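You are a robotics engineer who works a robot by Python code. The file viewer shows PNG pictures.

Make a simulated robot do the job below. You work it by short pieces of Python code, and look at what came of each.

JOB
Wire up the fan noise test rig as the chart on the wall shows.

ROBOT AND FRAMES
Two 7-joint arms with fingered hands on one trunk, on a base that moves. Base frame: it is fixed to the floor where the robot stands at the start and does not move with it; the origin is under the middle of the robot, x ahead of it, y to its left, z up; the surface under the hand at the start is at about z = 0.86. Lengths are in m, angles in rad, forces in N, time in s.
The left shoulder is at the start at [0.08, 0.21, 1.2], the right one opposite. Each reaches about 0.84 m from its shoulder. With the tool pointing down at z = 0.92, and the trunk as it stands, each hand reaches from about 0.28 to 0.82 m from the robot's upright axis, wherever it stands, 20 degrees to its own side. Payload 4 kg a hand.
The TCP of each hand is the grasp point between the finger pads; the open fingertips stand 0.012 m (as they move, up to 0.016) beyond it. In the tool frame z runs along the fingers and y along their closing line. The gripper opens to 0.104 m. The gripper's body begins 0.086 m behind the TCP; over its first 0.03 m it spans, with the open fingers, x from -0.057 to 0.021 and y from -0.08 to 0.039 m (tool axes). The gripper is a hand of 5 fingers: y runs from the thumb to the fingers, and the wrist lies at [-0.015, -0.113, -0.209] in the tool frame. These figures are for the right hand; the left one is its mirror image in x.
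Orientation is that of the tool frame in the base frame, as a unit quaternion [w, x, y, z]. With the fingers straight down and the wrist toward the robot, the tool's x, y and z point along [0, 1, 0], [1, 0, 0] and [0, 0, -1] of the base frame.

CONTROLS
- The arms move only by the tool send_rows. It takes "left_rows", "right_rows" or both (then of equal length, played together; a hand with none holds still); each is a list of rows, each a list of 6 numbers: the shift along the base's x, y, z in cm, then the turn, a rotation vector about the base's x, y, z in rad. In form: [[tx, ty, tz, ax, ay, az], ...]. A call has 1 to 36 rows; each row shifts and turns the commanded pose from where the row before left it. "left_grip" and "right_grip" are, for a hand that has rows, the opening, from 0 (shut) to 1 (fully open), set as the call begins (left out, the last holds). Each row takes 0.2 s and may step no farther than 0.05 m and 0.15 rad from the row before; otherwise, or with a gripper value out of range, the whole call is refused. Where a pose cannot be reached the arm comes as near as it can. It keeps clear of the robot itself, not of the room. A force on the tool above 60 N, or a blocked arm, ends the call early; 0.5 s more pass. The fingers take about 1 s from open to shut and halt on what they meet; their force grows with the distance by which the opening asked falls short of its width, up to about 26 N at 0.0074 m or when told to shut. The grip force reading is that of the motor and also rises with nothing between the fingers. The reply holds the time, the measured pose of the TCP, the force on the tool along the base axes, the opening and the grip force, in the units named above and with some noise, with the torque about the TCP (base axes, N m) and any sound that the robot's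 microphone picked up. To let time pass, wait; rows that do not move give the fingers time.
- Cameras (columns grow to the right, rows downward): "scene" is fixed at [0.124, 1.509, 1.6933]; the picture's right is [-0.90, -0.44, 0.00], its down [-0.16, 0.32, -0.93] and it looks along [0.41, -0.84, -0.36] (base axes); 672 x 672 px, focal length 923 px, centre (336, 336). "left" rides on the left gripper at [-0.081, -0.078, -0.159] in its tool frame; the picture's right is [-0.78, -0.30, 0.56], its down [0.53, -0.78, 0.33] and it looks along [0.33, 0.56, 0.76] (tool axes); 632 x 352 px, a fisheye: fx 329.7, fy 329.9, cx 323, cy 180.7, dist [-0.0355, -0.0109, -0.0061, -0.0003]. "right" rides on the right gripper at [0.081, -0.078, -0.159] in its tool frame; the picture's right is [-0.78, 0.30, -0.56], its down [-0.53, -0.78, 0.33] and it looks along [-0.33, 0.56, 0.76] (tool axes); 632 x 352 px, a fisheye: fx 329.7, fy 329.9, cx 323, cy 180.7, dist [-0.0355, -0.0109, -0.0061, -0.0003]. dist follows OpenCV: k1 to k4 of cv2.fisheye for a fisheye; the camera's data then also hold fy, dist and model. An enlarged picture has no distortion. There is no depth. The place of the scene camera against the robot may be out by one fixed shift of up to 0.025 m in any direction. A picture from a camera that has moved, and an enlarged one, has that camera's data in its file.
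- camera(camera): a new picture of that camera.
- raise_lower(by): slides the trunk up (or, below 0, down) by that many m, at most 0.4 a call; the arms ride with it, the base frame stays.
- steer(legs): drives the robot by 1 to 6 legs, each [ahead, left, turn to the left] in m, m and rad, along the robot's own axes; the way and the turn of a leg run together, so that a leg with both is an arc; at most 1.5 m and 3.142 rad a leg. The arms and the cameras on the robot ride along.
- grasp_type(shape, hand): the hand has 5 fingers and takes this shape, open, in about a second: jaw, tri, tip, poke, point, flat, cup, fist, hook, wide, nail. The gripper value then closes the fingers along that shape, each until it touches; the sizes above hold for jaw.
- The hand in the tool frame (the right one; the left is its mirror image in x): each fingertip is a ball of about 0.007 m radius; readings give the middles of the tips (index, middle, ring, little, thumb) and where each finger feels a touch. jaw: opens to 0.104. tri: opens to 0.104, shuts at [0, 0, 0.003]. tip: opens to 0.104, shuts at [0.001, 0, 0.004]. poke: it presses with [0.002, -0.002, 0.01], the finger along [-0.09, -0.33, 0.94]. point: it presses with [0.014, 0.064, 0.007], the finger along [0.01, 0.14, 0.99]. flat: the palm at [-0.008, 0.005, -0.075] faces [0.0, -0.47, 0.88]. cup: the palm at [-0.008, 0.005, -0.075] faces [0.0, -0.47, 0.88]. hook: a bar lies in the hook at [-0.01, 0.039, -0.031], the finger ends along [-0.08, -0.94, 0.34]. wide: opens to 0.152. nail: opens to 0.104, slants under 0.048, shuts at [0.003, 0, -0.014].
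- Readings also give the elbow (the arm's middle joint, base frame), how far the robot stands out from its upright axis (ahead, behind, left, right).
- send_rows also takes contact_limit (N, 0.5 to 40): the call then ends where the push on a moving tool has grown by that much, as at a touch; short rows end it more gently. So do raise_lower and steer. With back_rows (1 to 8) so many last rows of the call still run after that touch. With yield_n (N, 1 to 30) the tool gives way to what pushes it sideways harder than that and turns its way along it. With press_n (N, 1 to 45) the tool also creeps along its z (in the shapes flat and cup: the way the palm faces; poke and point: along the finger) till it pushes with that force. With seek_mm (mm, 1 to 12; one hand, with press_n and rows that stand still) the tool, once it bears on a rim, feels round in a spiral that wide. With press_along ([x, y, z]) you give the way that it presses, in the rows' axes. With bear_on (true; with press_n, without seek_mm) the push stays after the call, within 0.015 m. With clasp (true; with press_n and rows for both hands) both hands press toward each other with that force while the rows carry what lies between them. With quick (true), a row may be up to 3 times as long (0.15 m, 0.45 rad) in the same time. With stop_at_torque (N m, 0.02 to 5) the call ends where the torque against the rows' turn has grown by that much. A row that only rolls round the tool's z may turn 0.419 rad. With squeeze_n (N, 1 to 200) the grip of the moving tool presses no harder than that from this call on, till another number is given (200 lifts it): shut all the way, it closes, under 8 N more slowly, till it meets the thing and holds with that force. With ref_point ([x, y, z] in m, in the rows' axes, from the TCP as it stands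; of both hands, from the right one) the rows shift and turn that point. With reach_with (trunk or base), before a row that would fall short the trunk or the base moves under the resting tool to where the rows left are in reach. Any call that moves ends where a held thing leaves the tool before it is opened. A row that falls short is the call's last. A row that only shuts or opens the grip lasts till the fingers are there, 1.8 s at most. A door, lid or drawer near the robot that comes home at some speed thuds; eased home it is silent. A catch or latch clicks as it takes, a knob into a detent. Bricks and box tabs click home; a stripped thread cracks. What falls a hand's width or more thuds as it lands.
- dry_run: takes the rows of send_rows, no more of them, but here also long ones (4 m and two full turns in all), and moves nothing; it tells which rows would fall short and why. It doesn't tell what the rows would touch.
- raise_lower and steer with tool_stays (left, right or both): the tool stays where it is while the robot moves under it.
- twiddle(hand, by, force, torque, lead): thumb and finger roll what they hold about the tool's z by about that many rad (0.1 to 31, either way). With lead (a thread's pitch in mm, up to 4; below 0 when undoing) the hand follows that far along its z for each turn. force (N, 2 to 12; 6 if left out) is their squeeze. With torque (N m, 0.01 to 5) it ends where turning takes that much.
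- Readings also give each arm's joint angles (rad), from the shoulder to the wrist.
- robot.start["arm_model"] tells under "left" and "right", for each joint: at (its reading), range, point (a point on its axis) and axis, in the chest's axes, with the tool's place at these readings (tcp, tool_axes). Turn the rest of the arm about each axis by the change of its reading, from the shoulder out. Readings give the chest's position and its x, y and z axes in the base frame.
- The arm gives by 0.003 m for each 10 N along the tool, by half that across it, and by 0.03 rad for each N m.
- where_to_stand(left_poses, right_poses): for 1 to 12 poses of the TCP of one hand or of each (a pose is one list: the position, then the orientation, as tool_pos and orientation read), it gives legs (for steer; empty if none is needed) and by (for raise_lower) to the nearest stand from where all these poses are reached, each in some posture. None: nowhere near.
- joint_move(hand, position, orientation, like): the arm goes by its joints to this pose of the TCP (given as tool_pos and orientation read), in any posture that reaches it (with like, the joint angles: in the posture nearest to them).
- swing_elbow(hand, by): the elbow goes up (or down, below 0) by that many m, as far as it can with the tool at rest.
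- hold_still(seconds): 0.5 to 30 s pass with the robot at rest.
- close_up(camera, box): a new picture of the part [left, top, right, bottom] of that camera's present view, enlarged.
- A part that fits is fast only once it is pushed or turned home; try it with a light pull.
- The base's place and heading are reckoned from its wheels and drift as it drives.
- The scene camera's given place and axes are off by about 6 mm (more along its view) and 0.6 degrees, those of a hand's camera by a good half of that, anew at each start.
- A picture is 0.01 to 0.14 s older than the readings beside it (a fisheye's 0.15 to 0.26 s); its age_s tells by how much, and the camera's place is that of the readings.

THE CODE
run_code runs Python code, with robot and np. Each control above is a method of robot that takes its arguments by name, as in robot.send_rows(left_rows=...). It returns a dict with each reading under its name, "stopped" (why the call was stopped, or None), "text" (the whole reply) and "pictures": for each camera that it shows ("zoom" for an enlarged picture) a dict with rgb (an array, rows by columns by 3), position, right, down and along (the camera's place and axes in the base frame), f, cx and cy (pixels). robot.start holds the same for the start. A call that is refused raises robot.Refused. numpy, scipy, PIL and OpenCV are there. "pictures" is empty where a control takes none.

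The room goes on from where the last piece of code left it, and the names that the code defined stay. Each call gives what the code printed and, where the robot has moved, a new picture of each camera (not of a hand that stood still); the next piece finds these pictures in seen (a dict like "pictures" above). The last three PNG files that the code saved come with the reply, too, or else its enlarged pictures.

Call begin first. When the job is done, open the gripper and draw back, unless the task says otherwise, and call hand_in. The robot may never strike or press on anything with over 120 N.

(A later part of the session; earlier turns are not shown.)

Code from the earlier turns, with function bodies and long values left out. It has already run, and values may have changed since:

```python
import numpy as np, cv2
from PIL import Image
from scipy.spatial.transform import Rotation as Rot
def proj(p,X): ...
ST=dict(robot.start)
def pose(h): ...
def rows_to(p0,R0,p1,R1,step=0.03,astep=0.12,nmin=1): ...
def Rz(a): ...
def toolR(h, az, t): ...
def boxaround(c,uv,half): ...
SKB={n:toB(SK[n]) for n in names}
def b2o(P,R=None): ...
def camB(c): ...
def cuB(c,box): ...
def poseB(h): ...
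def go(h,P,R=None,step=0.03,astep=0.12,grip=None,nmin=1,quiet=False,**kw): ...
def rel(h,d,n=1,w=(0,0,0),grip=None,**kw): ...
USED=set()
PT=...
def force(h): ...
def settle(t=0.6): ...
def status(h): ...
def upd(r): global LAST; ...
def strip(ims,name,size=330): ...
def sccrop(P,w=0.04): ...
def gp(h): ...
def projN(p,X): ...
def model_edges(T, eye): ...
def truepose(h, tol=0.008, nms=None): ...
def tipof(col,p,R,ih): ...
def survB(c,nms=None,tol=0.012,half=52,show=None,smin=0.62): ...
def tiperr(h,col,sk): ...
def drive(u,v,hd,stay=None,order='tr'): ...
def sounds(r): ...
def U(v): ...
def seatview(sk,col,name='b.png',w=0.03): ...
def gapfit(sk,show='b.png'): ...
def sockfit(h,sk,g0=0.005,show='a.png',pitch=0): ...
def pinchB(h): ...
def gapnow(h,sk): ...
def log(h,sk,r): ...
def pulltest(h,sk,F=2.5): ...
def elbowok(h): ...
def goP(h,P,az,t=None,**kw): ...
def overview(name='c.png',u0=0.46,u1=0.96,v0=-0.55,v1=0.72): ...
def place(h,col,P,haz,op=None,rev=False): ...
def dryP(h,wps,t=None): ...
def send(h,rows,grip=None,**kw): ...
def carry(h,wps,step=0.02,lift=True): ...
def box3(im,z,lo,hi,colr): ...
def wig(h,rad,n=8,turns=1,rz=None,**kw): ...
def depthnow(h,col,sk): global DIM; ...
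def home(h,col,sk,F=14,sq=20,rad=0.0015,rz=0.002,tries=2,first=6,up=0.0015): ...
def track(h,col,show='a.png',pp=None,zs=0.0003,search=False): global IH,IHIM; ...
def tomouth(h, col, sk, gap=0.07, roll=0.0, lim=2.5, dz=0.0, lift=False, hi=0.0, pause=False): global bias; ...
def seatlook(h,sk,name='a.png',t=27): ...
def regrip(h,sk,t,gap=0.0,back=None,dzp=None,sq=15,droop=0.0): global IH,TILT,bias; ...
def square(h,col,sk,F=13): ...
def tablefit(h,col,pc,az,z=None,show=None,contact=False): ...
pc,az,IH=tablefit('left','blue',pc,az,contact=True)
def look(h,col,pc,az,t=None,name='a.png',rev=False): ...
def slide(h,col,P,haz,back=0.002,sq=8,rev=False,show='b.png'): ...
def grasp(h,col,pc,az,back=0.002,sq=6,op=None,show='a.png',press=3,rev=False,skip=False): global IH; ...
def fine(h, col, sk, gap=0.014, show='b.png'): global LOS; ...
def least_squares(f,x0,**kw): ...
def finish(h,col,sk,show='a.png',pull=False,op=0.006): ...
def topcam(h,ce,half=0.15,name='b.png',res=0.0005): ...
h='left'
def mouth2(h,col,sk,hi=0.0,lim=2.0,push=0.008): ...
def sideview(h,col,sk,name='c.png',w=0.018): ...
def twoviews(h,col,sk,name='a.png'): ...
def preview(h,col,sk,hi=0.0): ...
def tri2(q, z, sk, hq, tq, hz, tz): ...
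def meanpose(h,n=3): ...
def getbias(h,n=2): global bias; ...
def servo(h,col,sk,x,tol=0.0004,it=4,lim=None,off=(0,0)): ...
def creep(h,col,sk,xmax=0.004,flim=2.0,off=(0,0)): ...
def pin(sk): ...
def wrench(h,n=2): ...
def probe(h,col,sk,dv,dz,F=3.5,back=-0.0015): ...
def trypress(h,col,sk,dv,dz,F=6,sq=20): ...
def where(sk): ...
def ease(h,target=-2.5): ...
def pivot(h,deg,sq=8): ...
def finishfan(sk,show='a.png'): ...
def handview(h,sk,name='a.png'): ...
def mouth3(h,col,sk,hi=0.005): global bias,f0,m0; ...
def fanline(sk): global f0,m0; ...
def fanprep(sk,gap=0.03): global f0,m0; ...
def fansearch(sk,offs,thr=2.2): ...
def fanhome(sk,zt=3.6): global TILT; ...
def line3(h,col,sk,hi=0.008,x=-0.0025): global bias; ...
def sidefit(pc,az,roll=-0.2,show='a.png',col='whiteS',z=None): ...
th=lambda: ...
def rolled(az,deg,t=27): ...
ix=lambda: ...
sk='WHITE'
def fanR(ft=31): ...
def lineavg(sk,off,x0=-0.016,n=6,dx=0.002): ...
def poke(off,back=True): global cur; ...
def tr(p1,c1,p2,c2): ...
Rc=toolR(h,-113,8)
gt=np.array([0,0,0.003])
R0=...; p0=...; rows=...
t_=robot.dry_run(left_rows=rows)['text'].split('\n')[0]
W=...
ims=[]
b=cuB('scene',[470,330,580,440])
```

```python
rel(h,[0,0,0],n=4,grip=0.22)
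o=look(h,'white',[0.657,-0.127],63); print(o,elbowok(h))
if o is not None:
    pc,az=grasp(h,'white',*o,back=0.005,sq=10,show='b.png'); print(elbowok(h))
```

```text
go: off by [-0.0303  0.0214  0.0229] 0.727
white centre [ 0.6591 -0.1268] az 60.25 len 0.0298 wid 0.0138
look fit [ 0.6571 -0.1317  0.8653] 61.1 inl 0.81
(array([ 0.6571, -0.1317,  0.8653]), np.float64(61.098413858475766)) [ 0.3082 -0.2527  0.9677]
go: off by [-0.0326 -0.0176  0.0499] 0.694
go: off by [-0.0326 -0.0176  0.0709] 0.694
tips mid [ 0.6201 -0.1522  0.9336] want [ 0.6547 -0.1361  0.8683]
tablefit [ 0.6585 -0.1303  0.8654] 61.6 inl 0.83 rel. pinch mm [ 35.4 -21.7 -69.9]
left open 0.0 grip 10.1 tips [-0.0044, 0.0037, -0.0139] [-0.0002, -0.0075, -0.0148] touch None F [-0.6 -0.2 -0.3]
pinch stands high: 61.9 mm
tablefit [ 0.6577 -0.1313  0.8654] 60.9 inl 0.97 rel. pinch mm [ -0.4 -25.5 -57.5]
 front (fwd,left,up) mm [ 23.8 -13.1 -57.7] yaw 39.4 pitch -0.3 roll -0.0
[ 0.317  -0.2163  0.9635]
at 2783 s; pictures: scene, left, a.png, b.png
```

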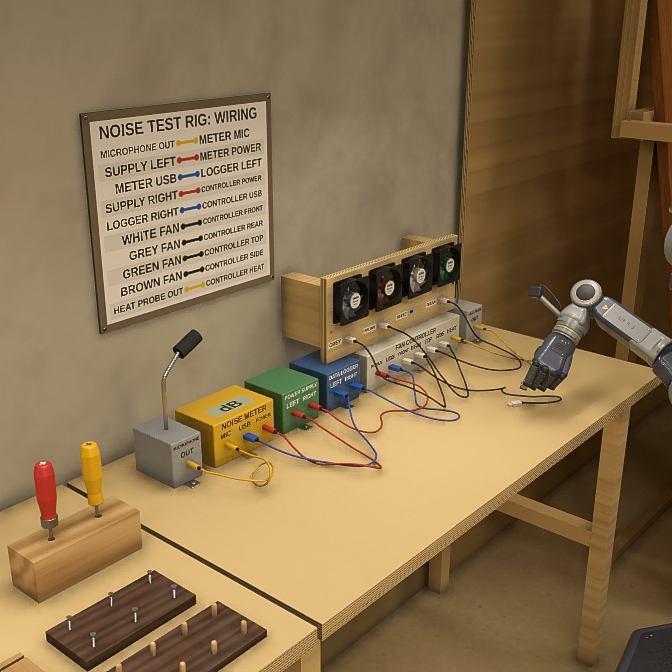

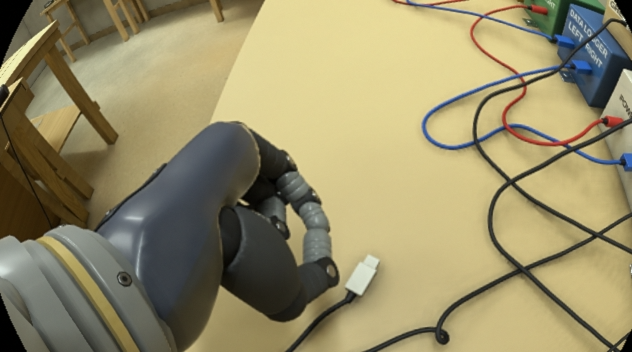

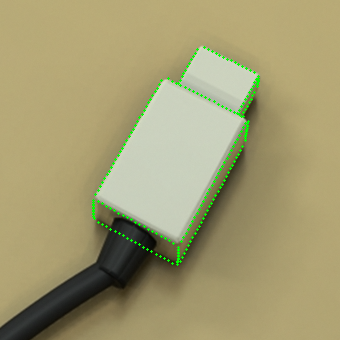

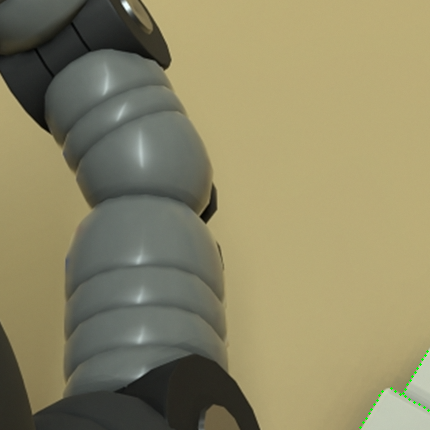

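```python
print(ST['left_joint angles'], ST['left_elbow'])
dryP(h,[([0.657,-0.132,0.92],61),([0.657,-0.132,0.868],61)])
dryP(h,[([0.70,-0.10,0.98],20),([0.70,-0.08,0.98],61),([0.657,-0.132,0.92],61),([0.657,-0.132,0.868],61)])
goP(h,[0.70,-0.10,0.98],20); rel(h,[0,0,0],n=3,grip=0.22); print(elbowok(h),ST['left_joint angles'])
dryP(h,[([0.70,-0.08,0.98],61),([0.657,-0.132,0.92],61),([0.657,-0.132,0.868],61)])
```

```text
[1.796, -0.126, -1.403, 1.932, -0.941, -1.81, 2.026] [0.246, -0.2919, 0.9635]
4 every row is in reach
6 every row is in reach
[ 0.4154 -0.1806  0.9679] [0.614, 0.283, -0.211, 1.834, -0.794, -1.986, 1.888]
5 every row is in reach
at 2787 s; pictures: scene, left
```

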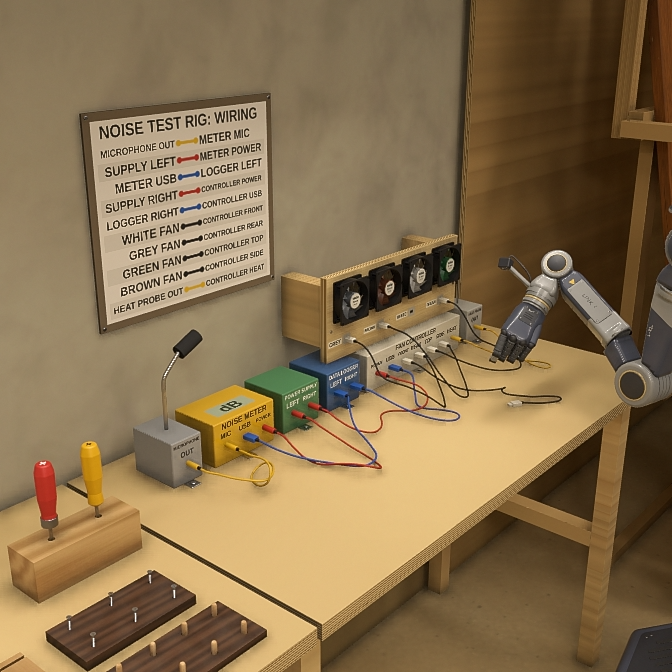

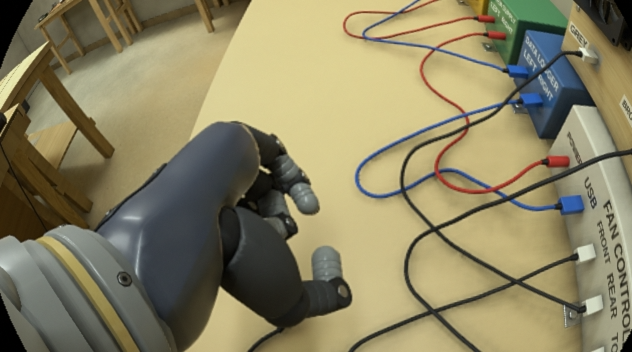

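```python
goP(h,[0.72,-0.06,0.99],45); print(elbowok(h),ST['left_joint angles'])
goP(h,[0.70,-0.06,0.98],70); print(elbowok(h),ST['left_joint angles'])
goP(h,[0.657,-0.132,0.93],61,step=0.015); settle(0.5); print(elbowok(h),ST['left_joint angles'],pinchB(h))
dryP(h,[([0.657,-0.132,0.868],61)])
```

```text
[ 0.4816 -0.2478  0.9942] [0.232, 0.553, 0.435, 1.534, -1.11, -1.988, 2.005]
[ 0.518  -0.3042  1.0399] [0.075, 0.792, 0.873, 1.319, -1.421, -2.0, 2.309]
[ 0.4433 -0.3914  1.0575] [-0.459, 0.845, 1.421, 1.48, -1.62, -1.742, 2.354] [ 0.6577 -0.1322  0.9307]
1 every row is in reach
at 2791 s; pictures: scene, left
```

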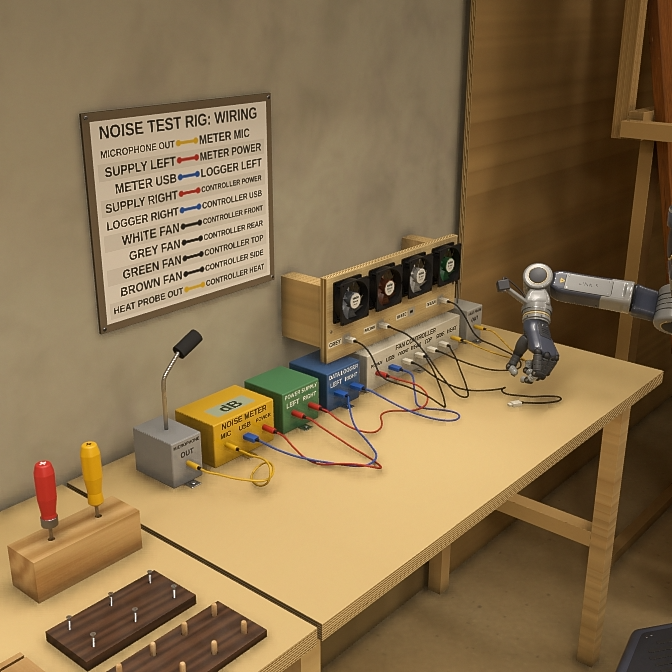

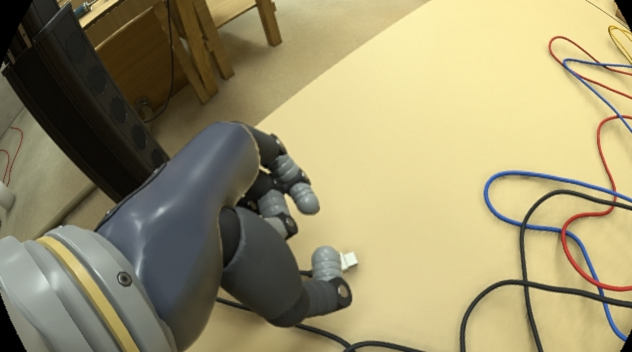

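```python
pc,az=grasp(h,'white',np.array([0.6577,-0.1313,0.8654]),61,back=0.005,sq=10,show='b.png'); print(elbowok(h))
```

```text
tips mid [ 0.6581 -0.1366  0.8692] want [ 0.6553 -0.1357  0.8683]
tablefit [ 0.6572 -0.1336  0.8655] 60.8 inl 0.94 rel. pinch mm [ 2.8  2.  -4.3]
left open 0.0094 grip 10.1 tips [-0.0024, 0.0108, -0.0138] [-0.0031, -0.014, -0.0152] touch [[-0.0005, 0.0081, -0.0087], None, None, None, [-0.0012, -0.0087, -0.0117]] F [0.1 0.  5.5]
tablefit [ 0.657  -0.1318  0.8655] 57.9 inl 0.82 rel. pinch mm [ 5.4  0.8 -3.3]
 front (fwd,left,up) mm [16.4 -0.1 -3.3] yaw -3.2 pitch -0.0 roll -0.8
[ 0.4316 -0.3802  1.0445]
at 2804 s; pictures: scene, left, b.png
```

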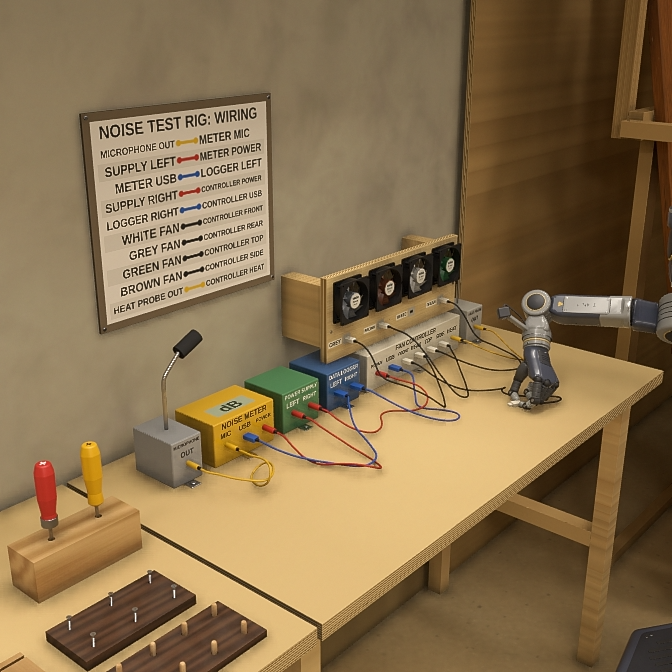

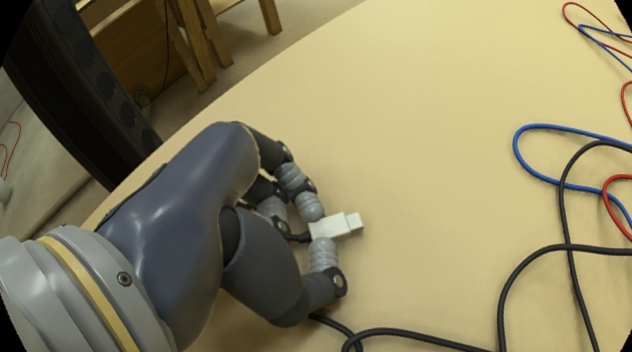

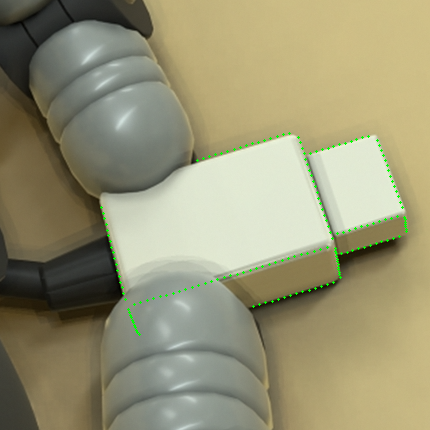

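```python
def fanR():
    R0=toolR(h,0,27); M=R0@IH[1]; yaw=np.arctan2(M[1,0],M[0,0]); pitch=np.arcsin(M[2,0]); roll=np.arcsin(M[2,1])
    return Rot.from_rotvec([0,min(pitch,0.0),0]).as_matrix()@Rot.from_rotvec([-roll,0,0]).as_matrix()@Rz(-yaw)@R0
ok=carry(h,[([0.67,-0.135,0.94],50),([0.73,-0.16,0.99],15),([0.80,-0.1785,0.997],0)])
settle(0.5); status(h); print(elbowok(h)); track(h,'white',search=True,show=None)
Rn=fanR(); go(h,SKB[sk]-[0.104,0,0]-tipof('white',np.zeros(3),Rn,IH),Rn,step=0.015)
bs=[]
for k,d in enumerate([[-0.006,0.003,0],[0.003,-0.006,0],[0.004,0.003,0.003],[0.004,0,-0.006],[0.004,0,0.003],[0.004,0,0]]):
    rel(h,d,n=1); settle(0.6); p,R=truepose(h); bs.append(p-poseB(h)[0])
bs=np.array(bs); print((bs.mean(0)*1000).round(1),(bs.std(0)*1000).round(1))
track(h,'white',search=False,show='a.png',zs=0.0006,pp=0.1); status(h)
z=cuB('scene',[370,250,570,450]); Image.fromarray(z['rgb']).save('b.png')
```

```text
carried, opening 0.009
left open 0.009 grip 4.1 tips [-0.0043, 0.011, -0.0125] [-0.0031, -0.014, -0.0152] touch [[-0.0026, 0.0062, -0.0129], None, None, None, [-0.0021, -0.0077, -0.0133]] F [-0.  -1.1 -0.2]
[ 0.4448 -0.387   1.0546]
track inl 0.89 front (fwd,left,up) mm [16.5 -0.2 -3.3] yaw -3.1 pitch 0.7 roll -1.3
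truepose ['WHITE'] shift mm [-0.8  0.1 -0. ] vs tcp reading [ 0.   0.3 -0.2] maxres 0.01
truepose ['WHITE'] shift mm [-1.1 -0.1 -0.1] vs tcp reading [-0.4 -1.1  1.1] maxres 0.01
truepose ['WHITE'] shift mm [-1.  -0.3 -0.1] vs tcp reading [-1.1 -0.1  1. ] maxres 0.01
truepose ['WHITE'] shift mm [-0.7 -0.4 -0. ] vs tcp reading [ 0.3 -1.4  0.6] maxres 0.01
truepose ['WHITE'] shift mm [0.3 0.2 0. ] vs tcp reading [-0.2 -0.9 -0.3] maxres 0.0
truepose ['WHITE'] shift mm [-0.4  0.3 -0. ] vs tcp reading [-0.  -0.6 -0.3] maxres 0.0
[-0.2 -0.6  0.3] [0.4 0.6 0.6]
track inl 0.85 front (fwd,left,up) mm [16.4  0.1 -3.8] yaw -2.9 pitch -0.3 roll -1.5
left open 0.009 grip 4.4 tips [-0.0043, 0.011, -0.0125] [-0.0031, -0.014, -0.0152] touch [[-0.0028, 0.0057, -0.0127], None, None, None, [-0.0031, -0.0082, -0.0147]] F [-1.1  1.   0.2]
at 2818 s; pictures: scene, left, a.png, b.png
```

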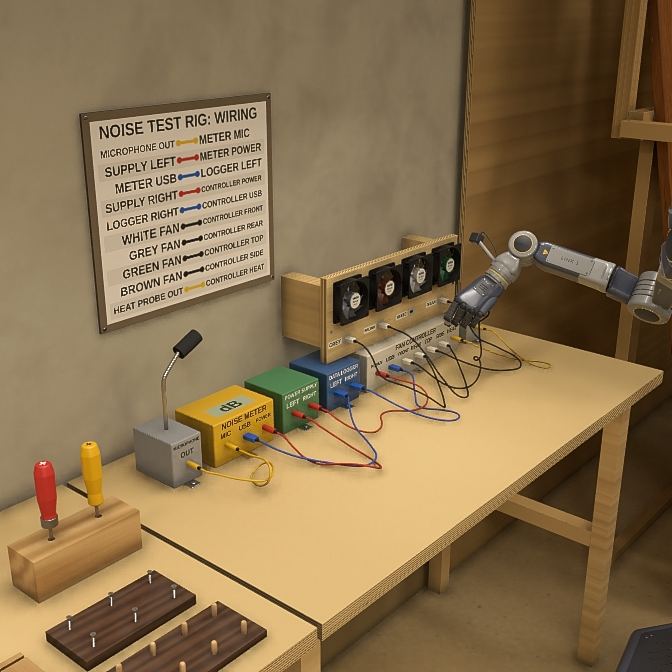

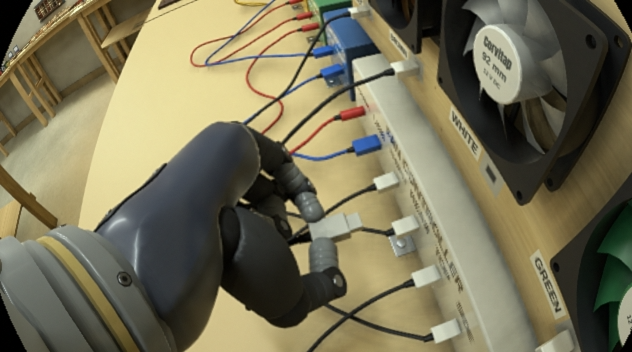

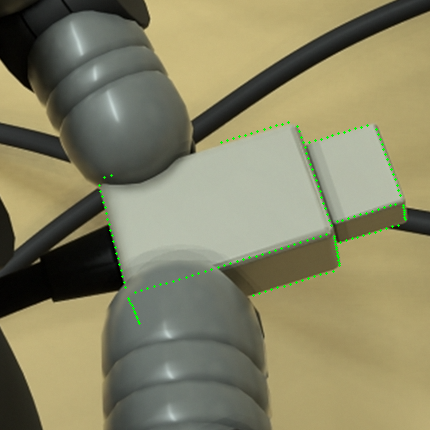

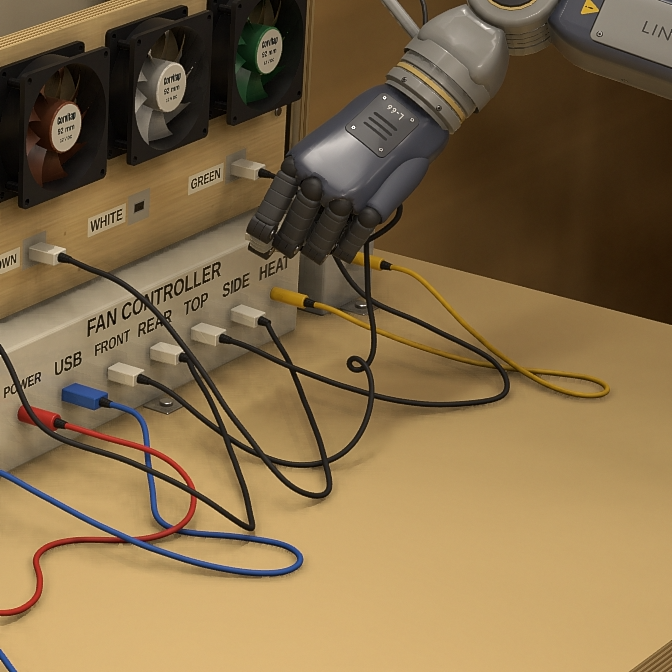

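```python
bias=np.array([0.0002,-0.0008,0.0])
fanprep(sk)
x=lineavg(sk,(1.1,-0.3),x0=-0.017); x=lineavg(sk,(1.1,-0.3),x0=-0.015); status(h)
f0,m0=wrench(h,2)
for k in range(7):
    rel(h,[0.0012,0,0],n=1); f=wrench(h,1)[0]-f0; x+=1.2; print(round(x,1),(tiperr(h,'white',sk)+bias*1000).round(1),f.round(1),ST[h+'_opening'])
    if f[0]<-1.5: break
```

```text
track inl 0.84 front (fwd,left,up) mm [16.4  0.3 -4.3] yaw -2.6 pitch 0.2 roll -2.0
line [-16.4  -0.3   0.4] [0.5 0.4 0.6]
line [-14.3  -0.    0.1] [0.7 0.4 0.4]
left open 0.009 grip 4.8 tips [-0.0043, 0.011, -0.0125] [-0.0031, -0.014, -0.0152] touch [[-0.003, 0.006, -0.0129], None, None, None, [-0.0025, -0.0082, -0.0148]] F [-1.   0.4 -0.6]
-3.1 [-2.6  2.4 -0.1] [-0.2  0.1  0.1] 0.009
-1.9 [-2.4  1.  -0.7] [ 0.3 -0.2 -0.3] 0.009
-0.7 [-0.3  1.2  0.8] [-1.4  0.3 -0.1] 0.009
0.5 [-0.4  1.3  0.6] [-0.8 -0.3  0.2] 0.009
1.7 [0.8 0.9 0.6] [-3.5 -0.1  0.1] 0.0078
at 2841 s; pictures: scene, left, a.png
```

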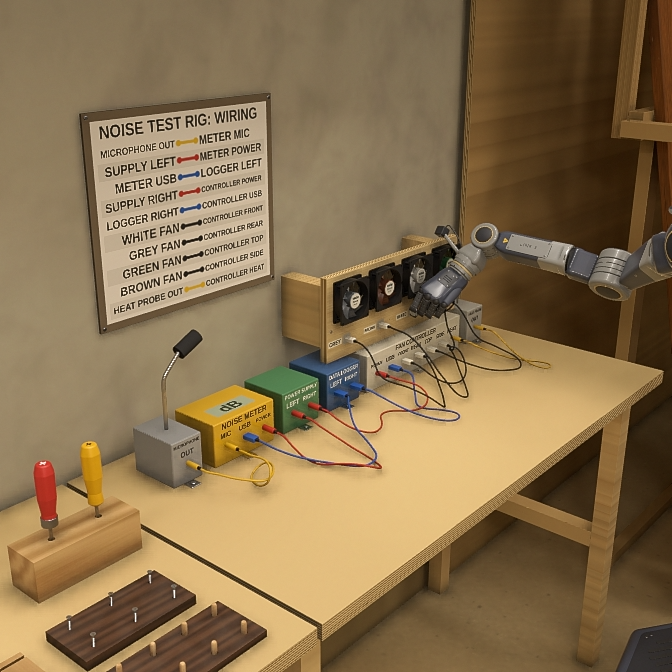

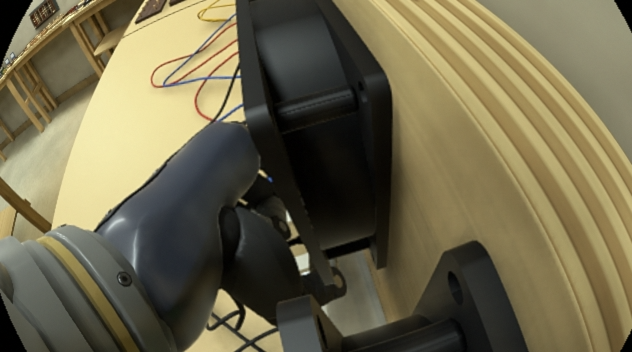

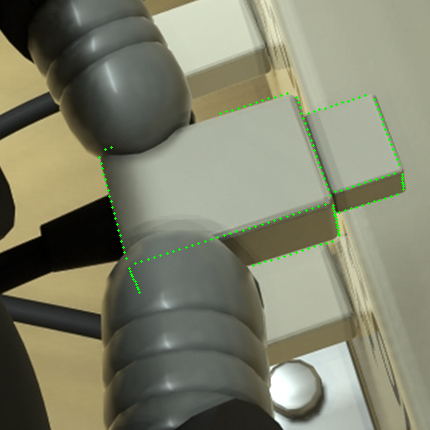

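```python
where(sk); status(h)
r=wig(h,0.0011,n=8,press_n=5,press_along=U([1,0,0]),grip=0.0,squeeze_n=14); f=wrench(h,2)[0]-f0; e=tiperr(h,'white',sk)+bias*1000; print(e.round(1),f.round(1),'depth0',e[0]+0.33*f[0]); where(sk); status(h)
```

```text
[-23.6  -0.3   4.8] [-2.9  0.1  0.2] contact v 3.8 z 8.7
left open 0.0078 grip 10.0 tips [-0.0035, 0.0105, -0.0128] [-0.0018, -0.0137, -0.0152] touch [[-0.0012, 0.0062, -0.0099], None, None, None, [-0.0011, -0.008, -0.0118]] F [-2.2 -0.1 -0.6]
[ 0.2  5.6 -0.1] [-4.5  4.1 -1.5] depth0 -1.2746982159882978
[-24.1   4.2   4.1] [-4.3  4.  -1.6] contact v 28.5 z 46.5
left open 0.0067 grip 14.1 tips [-0.0109, 0.0104, -0.0121] [-0.0013, -0.0126, -0.0152] touch [[-0.0117, 0.0035, -0.0092], None, None, None, [-0.006, -0.0096, -0.0107]] F [-4.9  3.6 -2.3]
at 2847 s; pictures: scene
```

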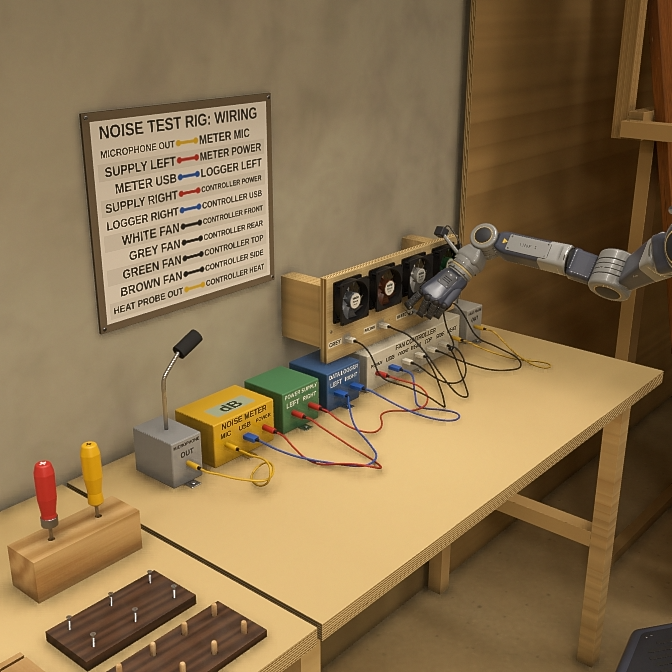

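```python
a=sccrop(SKB[sk]+[-0.015,0.01,0.02],0.045); L=camB(h); b=cuB(h,boxaround(h,proj(L,pinchB(h)),70)); strip([a,b],'b.png',632)
print(ST[h+'_fingertips'],ST[h+'_touch'])
```

```text
[[-0.0109, 0.0104, -0.0121], [0.0075, -0.003, -0.0574], [0.0253, -0.0041, -0.0664], [0.0365, -0.0053, -0.0693], [-0.0013, -0.0126, -0.0152]] [[-0.0117, 0.0035, -0.0092], None, None, None, [-0.006, -0.0096, -0.0107]]
at 2847 s; pictures: b.png
```

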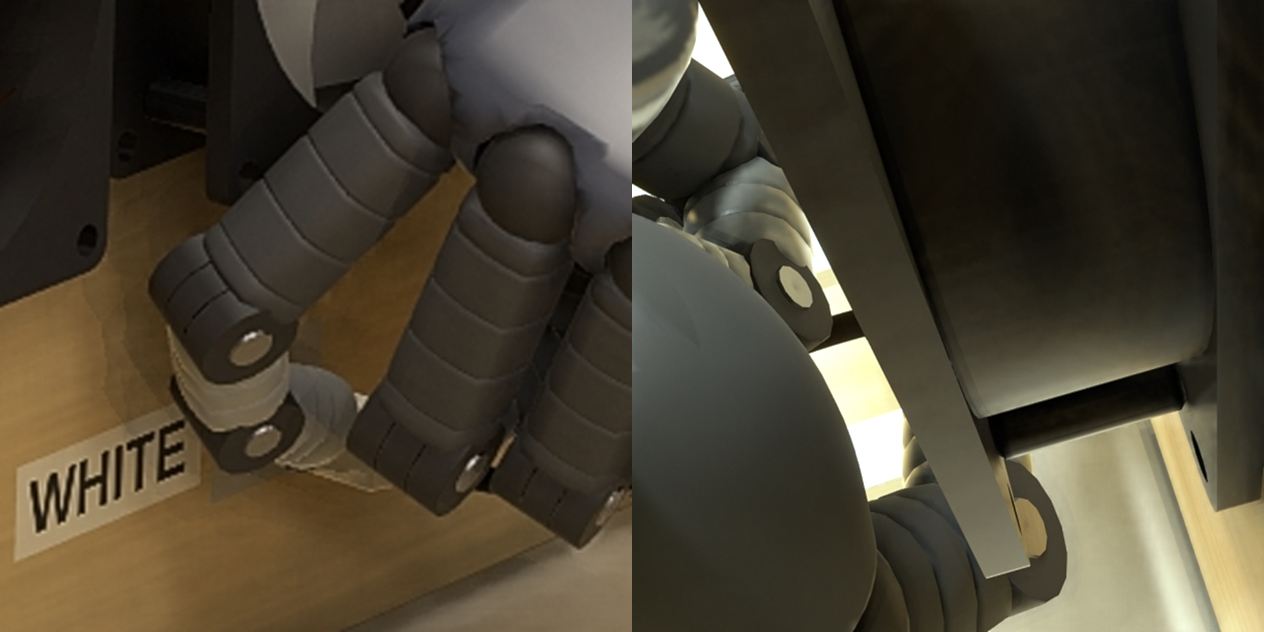

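```python
q=sccrop(SKB[sk]+[-0.015,0,0],0.024)
def ov(q,gap,col=(0,255,0)):
    im=q['rgb'].copy(); T=PT['white']; p=SKB[sk]-[gap,0,0]; P,D,K=model_edges(T,q['position']-p); uv=projN(q,p+P)
    for u in uv[K==0]: cv2.circle(im,(int(u[0]),int(u[1])),1,col,-1)
    return im
strip([q['rgb'],ov(q,0.008),ov(q,0.003)],'b.png',500)
```

```text
at 2847 s; pictures: b.png
```

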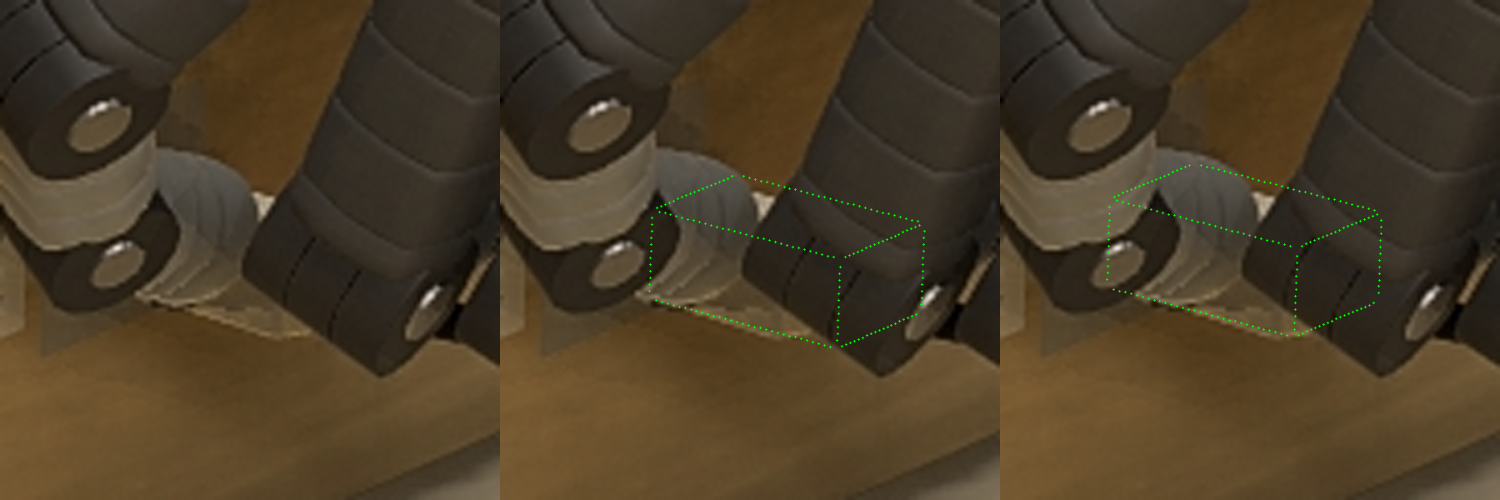

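```python
def rpivot(deg,n=3,**kw):
    p,R=pose(h); return rel(h,[0,0,0],n=n,w=(0,-np.radians(deg),0),ref_point=[float(x) for x in R@(gp(h)+[-0.002,0,0])],**kw)
rpivot(3,grip=0.0,squeeze_n=8); where(sk); status(h); a=sccrop(SKB[sk]+[-0.015,0,0],0.024)
rpivot(4); where(sk); status(h); b=sccrop(SKB[sk]+[-0.015,0,0],0.024)
strip([ov(a,0.003),ov(b,0.003),sccrop(SKB[sk]+[-0.015,0.01,0.02],0.045)],'b.png',500)
```

```text
[-22.4   0.    4.4] [-1.  -0.9  0.2] contact v -4.6 z 30.3
left open 0.0079 grip 4.0 tips [-0.0029, 0.0113, -0.0123] [-0.0013, -0.0136, -0.0148] touch [[-0.0018, 0.0063, -0.0124], None, None, None, [-0.0016, -0.0081, -0.0129]] F [-0.9 -1.5  0.5]
[-21.    1.2   3. ] [-1.5 -0.1  0.1] contact v -11.3 z 18.1
left open 0.0074 grip 3.2 tips [-0.0033, 0.0114, -0.0117] [-0.0013, -0.0136, -0.0148] touch [[-0.0017, 0.0059, -0.0119], None, None, None, [-0.0001, -0.0083, -0.0131]] F [-1.3  0.2  0.9]
at 2852 s; pictures: scene, left, b.png
```

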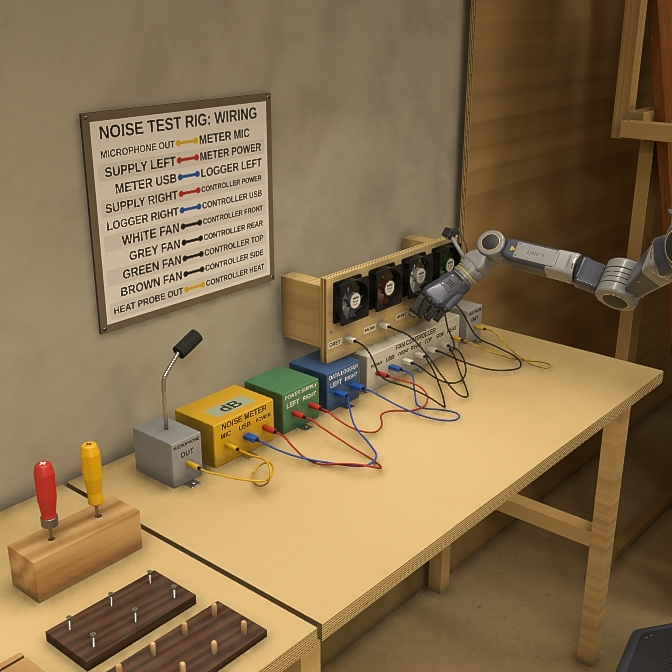

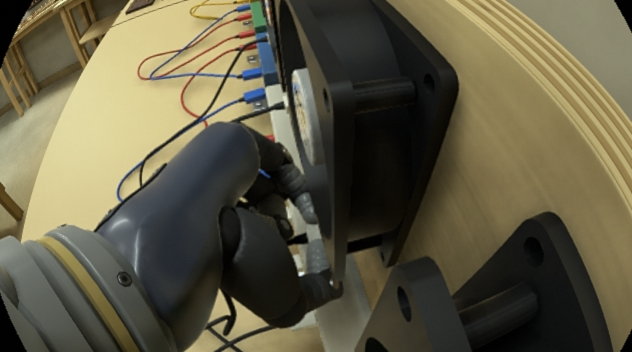

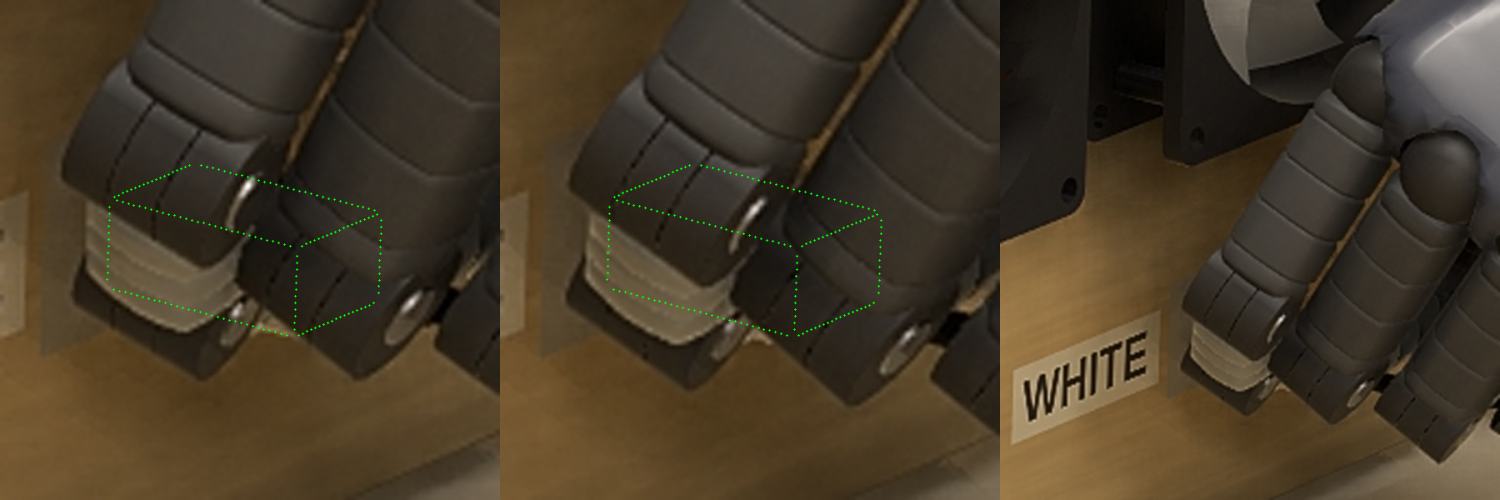

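```python
rel(h,[0.0008,0,0.0006],n=1); rpivot(4.5); f=where(sk); status(h); TILT=38
rel(h,[0.001,0,0],n=3,grip=0.0,squeeze_n=14); where(sk); status(h)
r=wig(h,0.0008,rz=0.001,press_n=13,press_along=U([1,0,0]),grip=0.0,squeeze_n=20); print(pin(sk),force(h).round(1),r['left_opening'],sounds(r),r['stopped'])
where(sk); status(h)
b=sccrop(SKB[sk]+[-0.015,0,0],0.024); strip([ov(b,0.0),sccrop(SKB[sk]+[-0.015,0.01,0.02],0.045)],'b.png',500)
```

```text
[-22.7   0.    3.1] [-1.4 -0.1 -0. ] contact v 9.5 z 31.8
left open 0.0073 grip 3.6 tips [-0.004, 0.0099, -0.0117] [-0.0008, -0.0143, -0.0156] touch [[-0.0036, 0.0057, -0.0114], None, None, None, [-0.0017, -0.0085, -0.0133]] F [-1.6 -0.  -0.7]
[-21.8  -0.2   3.6] [-3.7 -0.2 -0.1] contact v -1.7 z 6.4
left open 0.0064 grip 14.0 tips [-0.0029, 0.0104, -0.012] [-0.0023, -0.0144, -0.0149] touch [[-0.0017, 0.0056, -0.0093], None, None, None, [0.0014, -0.0098, -0.0106]] F [-4.5 -0.9  0.2]
[-14.6   0.5   4.6] [-8.2 -0.  -0.4] 0.0065 ['heard: snap'] None
[-14.6   0.5   4.5] [-9.7  0.3  0.1] contact v 0.4 z -1.3
left open 0.0065 grip 20.7 tips [-0.0029, 0.0104, -0.012] [0.0001, -0.0132, -0.0155] touch [[0.0003, 0.0044, -0.0081], None, None, None, [0.0023, -0.0082, -0.01]] F [-9.8  0.7  0.5]
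at 2862 s; pictures: scene, left, b.png
```

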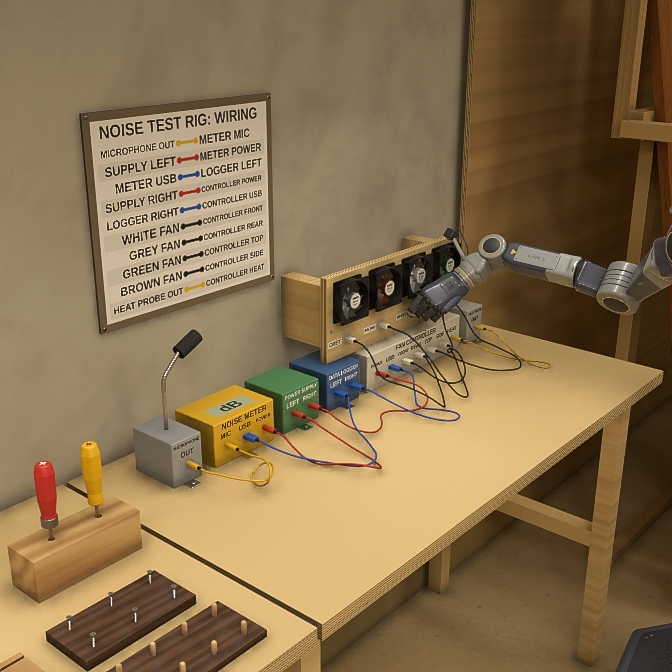

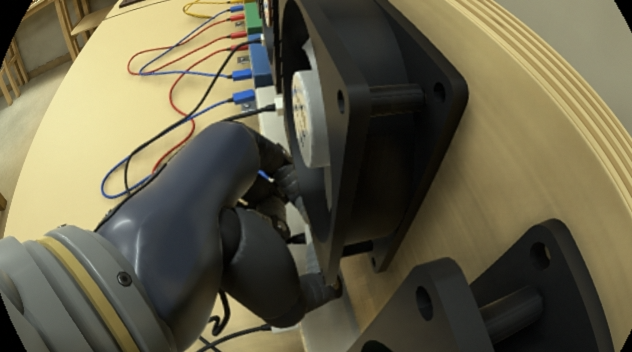

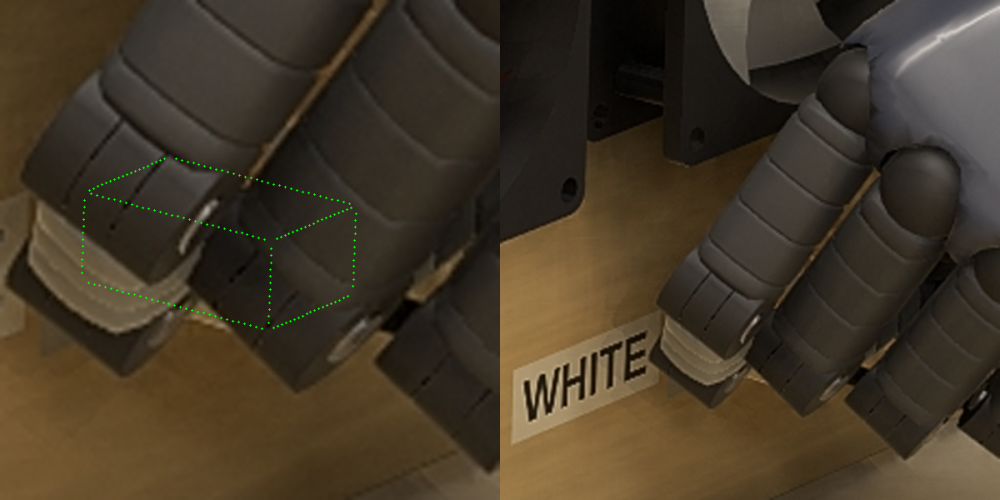

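```python
r=rel(h,[0,0,0],n=4,press_n=12,press_along=U([1,0,0])); print(sounds(r),pin(sk))
ease(h,-1.0); rel(h,[0,0,0],n=4,grip=0.021/0.104); USED.add(sk)
r=rel(h,[-0.018,0,0.014],n=4,contact_limit=3); print(r['stopped'],force(h))
r=rel(h,[-0.03,0,0.012],n=4,contact_limit=3); print(r['stopped'],force(h)); settle(0.5)
z=cuB('scene',[380,260,520,420]); Image.fromarray(z['rgb']).save('b.png')
```

```text
[] [-14.2   0.6   4.3]
None [-0.4844 -0.5342 -0.6   ]
None [ 0.1701 -0.2666 -0.1   ]
at 2871 s; pictures: scene, left, b.png
```

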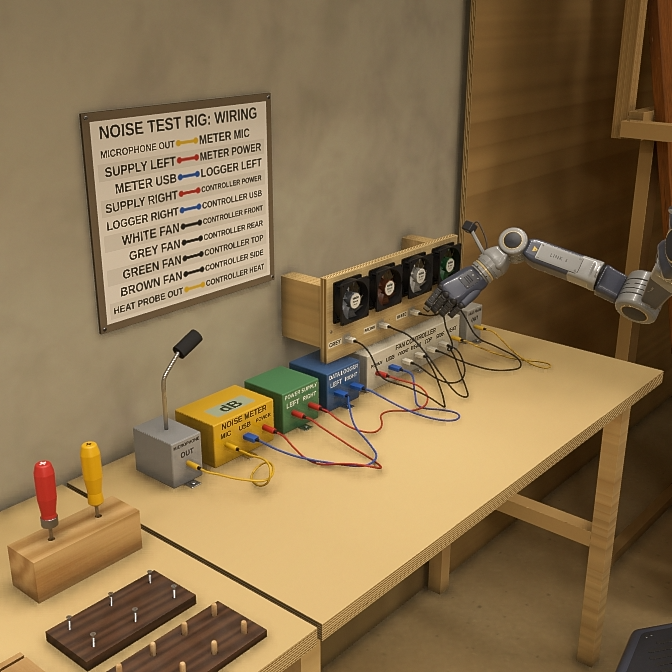

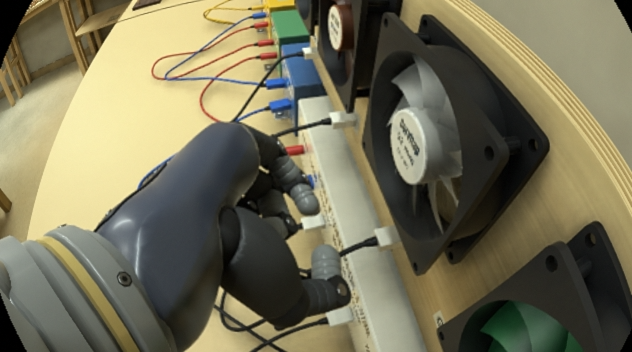

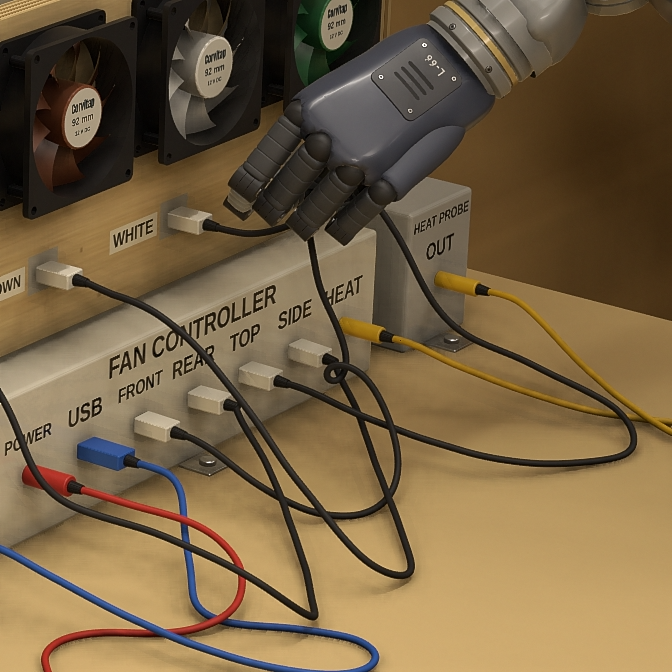

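```python
r=rel(h,[-0.025,0,0.0],n=4,contact_limit=2); print(r['stopped'],force(h)); settle(0.5)
z=cuB('scene',[400,260,512,372]); L=camB(h); strip([z,cuB(h,[120,100,372,352])],'b.png',632); print(ST[h+'_touch'],pinchB(h))
```

```text
None [ 0.9221 -0.3869 -1.    ]
[[-0.0017, 0.0058, -0.0118], None, None, None, [-0.0001, -0.009, -0.0109]] [ 0.8889 -0.1784  1.0241]
at 2873 s; pictures: scene, left, b.png
```

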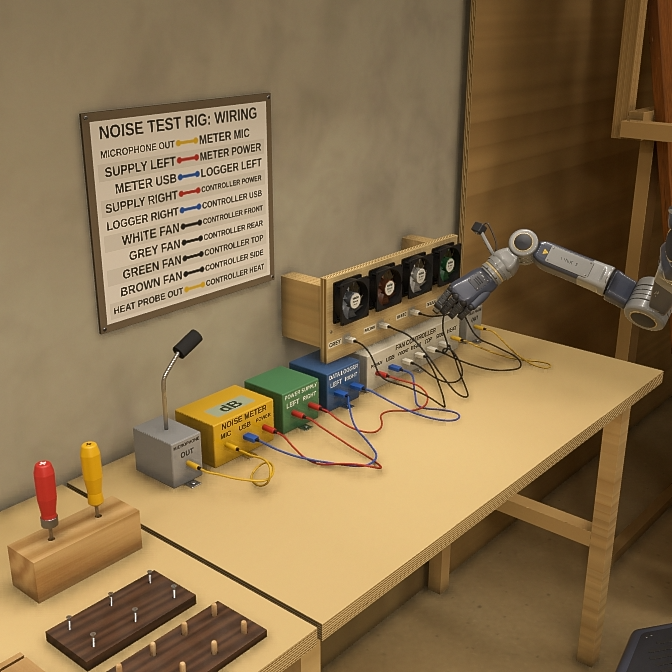

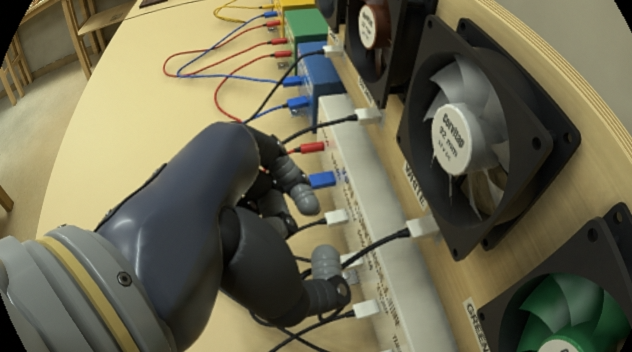

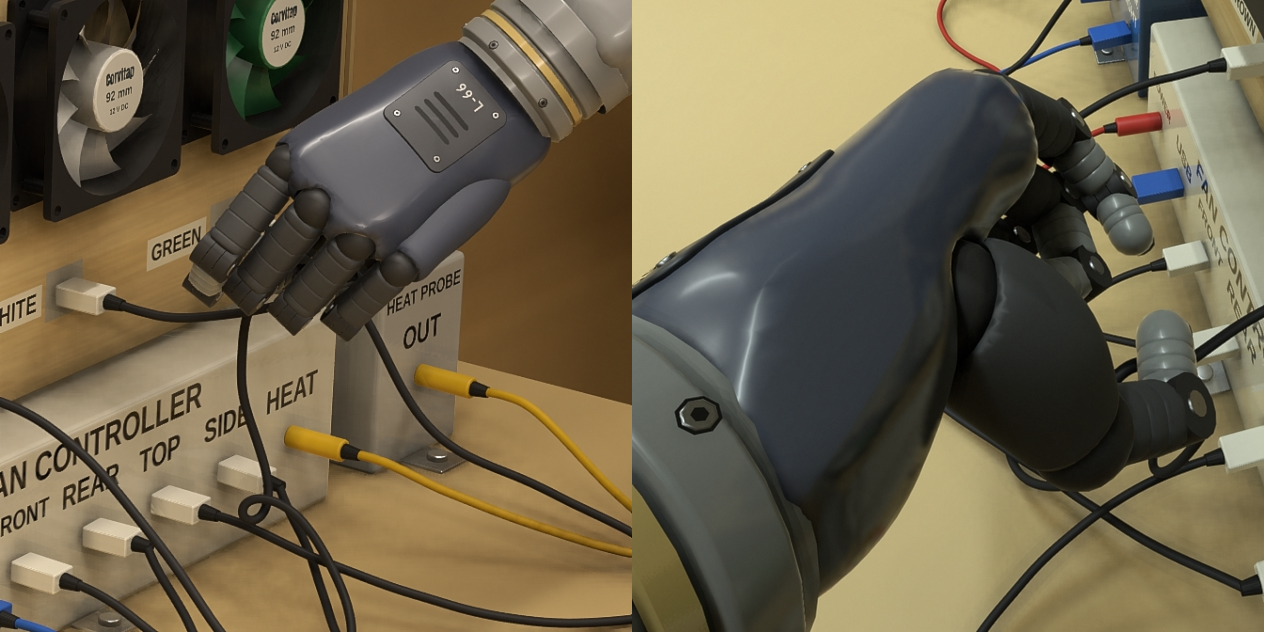

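```python
r=rel(h,[-0.03,0,0.03],n=4,contact_limit=2.5); print(r['stopped'],force(h))
r=rel(h,[-0.05,0,0.02],n=4,contact_limit=2.5); print(r['stopped'],force(h)); TILT=27
goP(h,[0.72,-0.26,1.06],0,t=27); settle(0.8)
z=cuB('scene',[360,270,560,470]); Image.fromarray(z['rgb']).save('a.png')
import os
tiles=[]
for s in SKB:
    g=gapfit(s,show='_g.png'); im=cv2.resize(np.array(Image.open('_g.png')),(280,240)); cv2.putText(im,'%s %.1f'%(s,g*1000),(4,18),0,0.6,(255,255,255),2); tiles.append(im)
os.remove('_g.png'); print(len(tiles))
while len(tiles)%5: tiles.append(np.zeros_like(tiles[0]))
Image.fromarray(np.vstack([np.hstack(tiles[i:i+5]) for i in range(0,len(tiles),5)])).save('b.png')
```

```text
None [ 0.4128 -0.4118 -0.6   ]
None [ 0.2427 -0.1452  0.2   ]
mic gap mm -0.5 score 4.0
mMIC gap mm 0.5 score 3.1
mUSB gap mm 0.7 score 3.9
mPOW gap mm 1.2 score 3.8
sL gap mm -0.4 score 4.3
sR gap mm 0.1 score 3.8
lL gap mm -0.2 score 3.5
lR gap mm 1.5 score 2.7
cPOW gap mm 0.1 score 3.2
cUSB gap mm 0.3 score 4.1
cFRONT gap mm 1.1 score 3.1
cREAR gap mm 0.9 score 3.3
cTOP gap mm 0.6 score 3.3
cSIDE gap mm 1.6 score 2.3
cHEAT gap mm -1.0 score 3.2
probe gap mm 0.0 score 3.6
GREY gap mm 0.5 score 2.8
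BROWN gap mm 0.5 score 3.3
WHITE gap mm 0.6 score 3.4
GREEN gap mm 0.2 score 3.2
20
at 2880 s; pictures: scene, left, a.png, b.png
```

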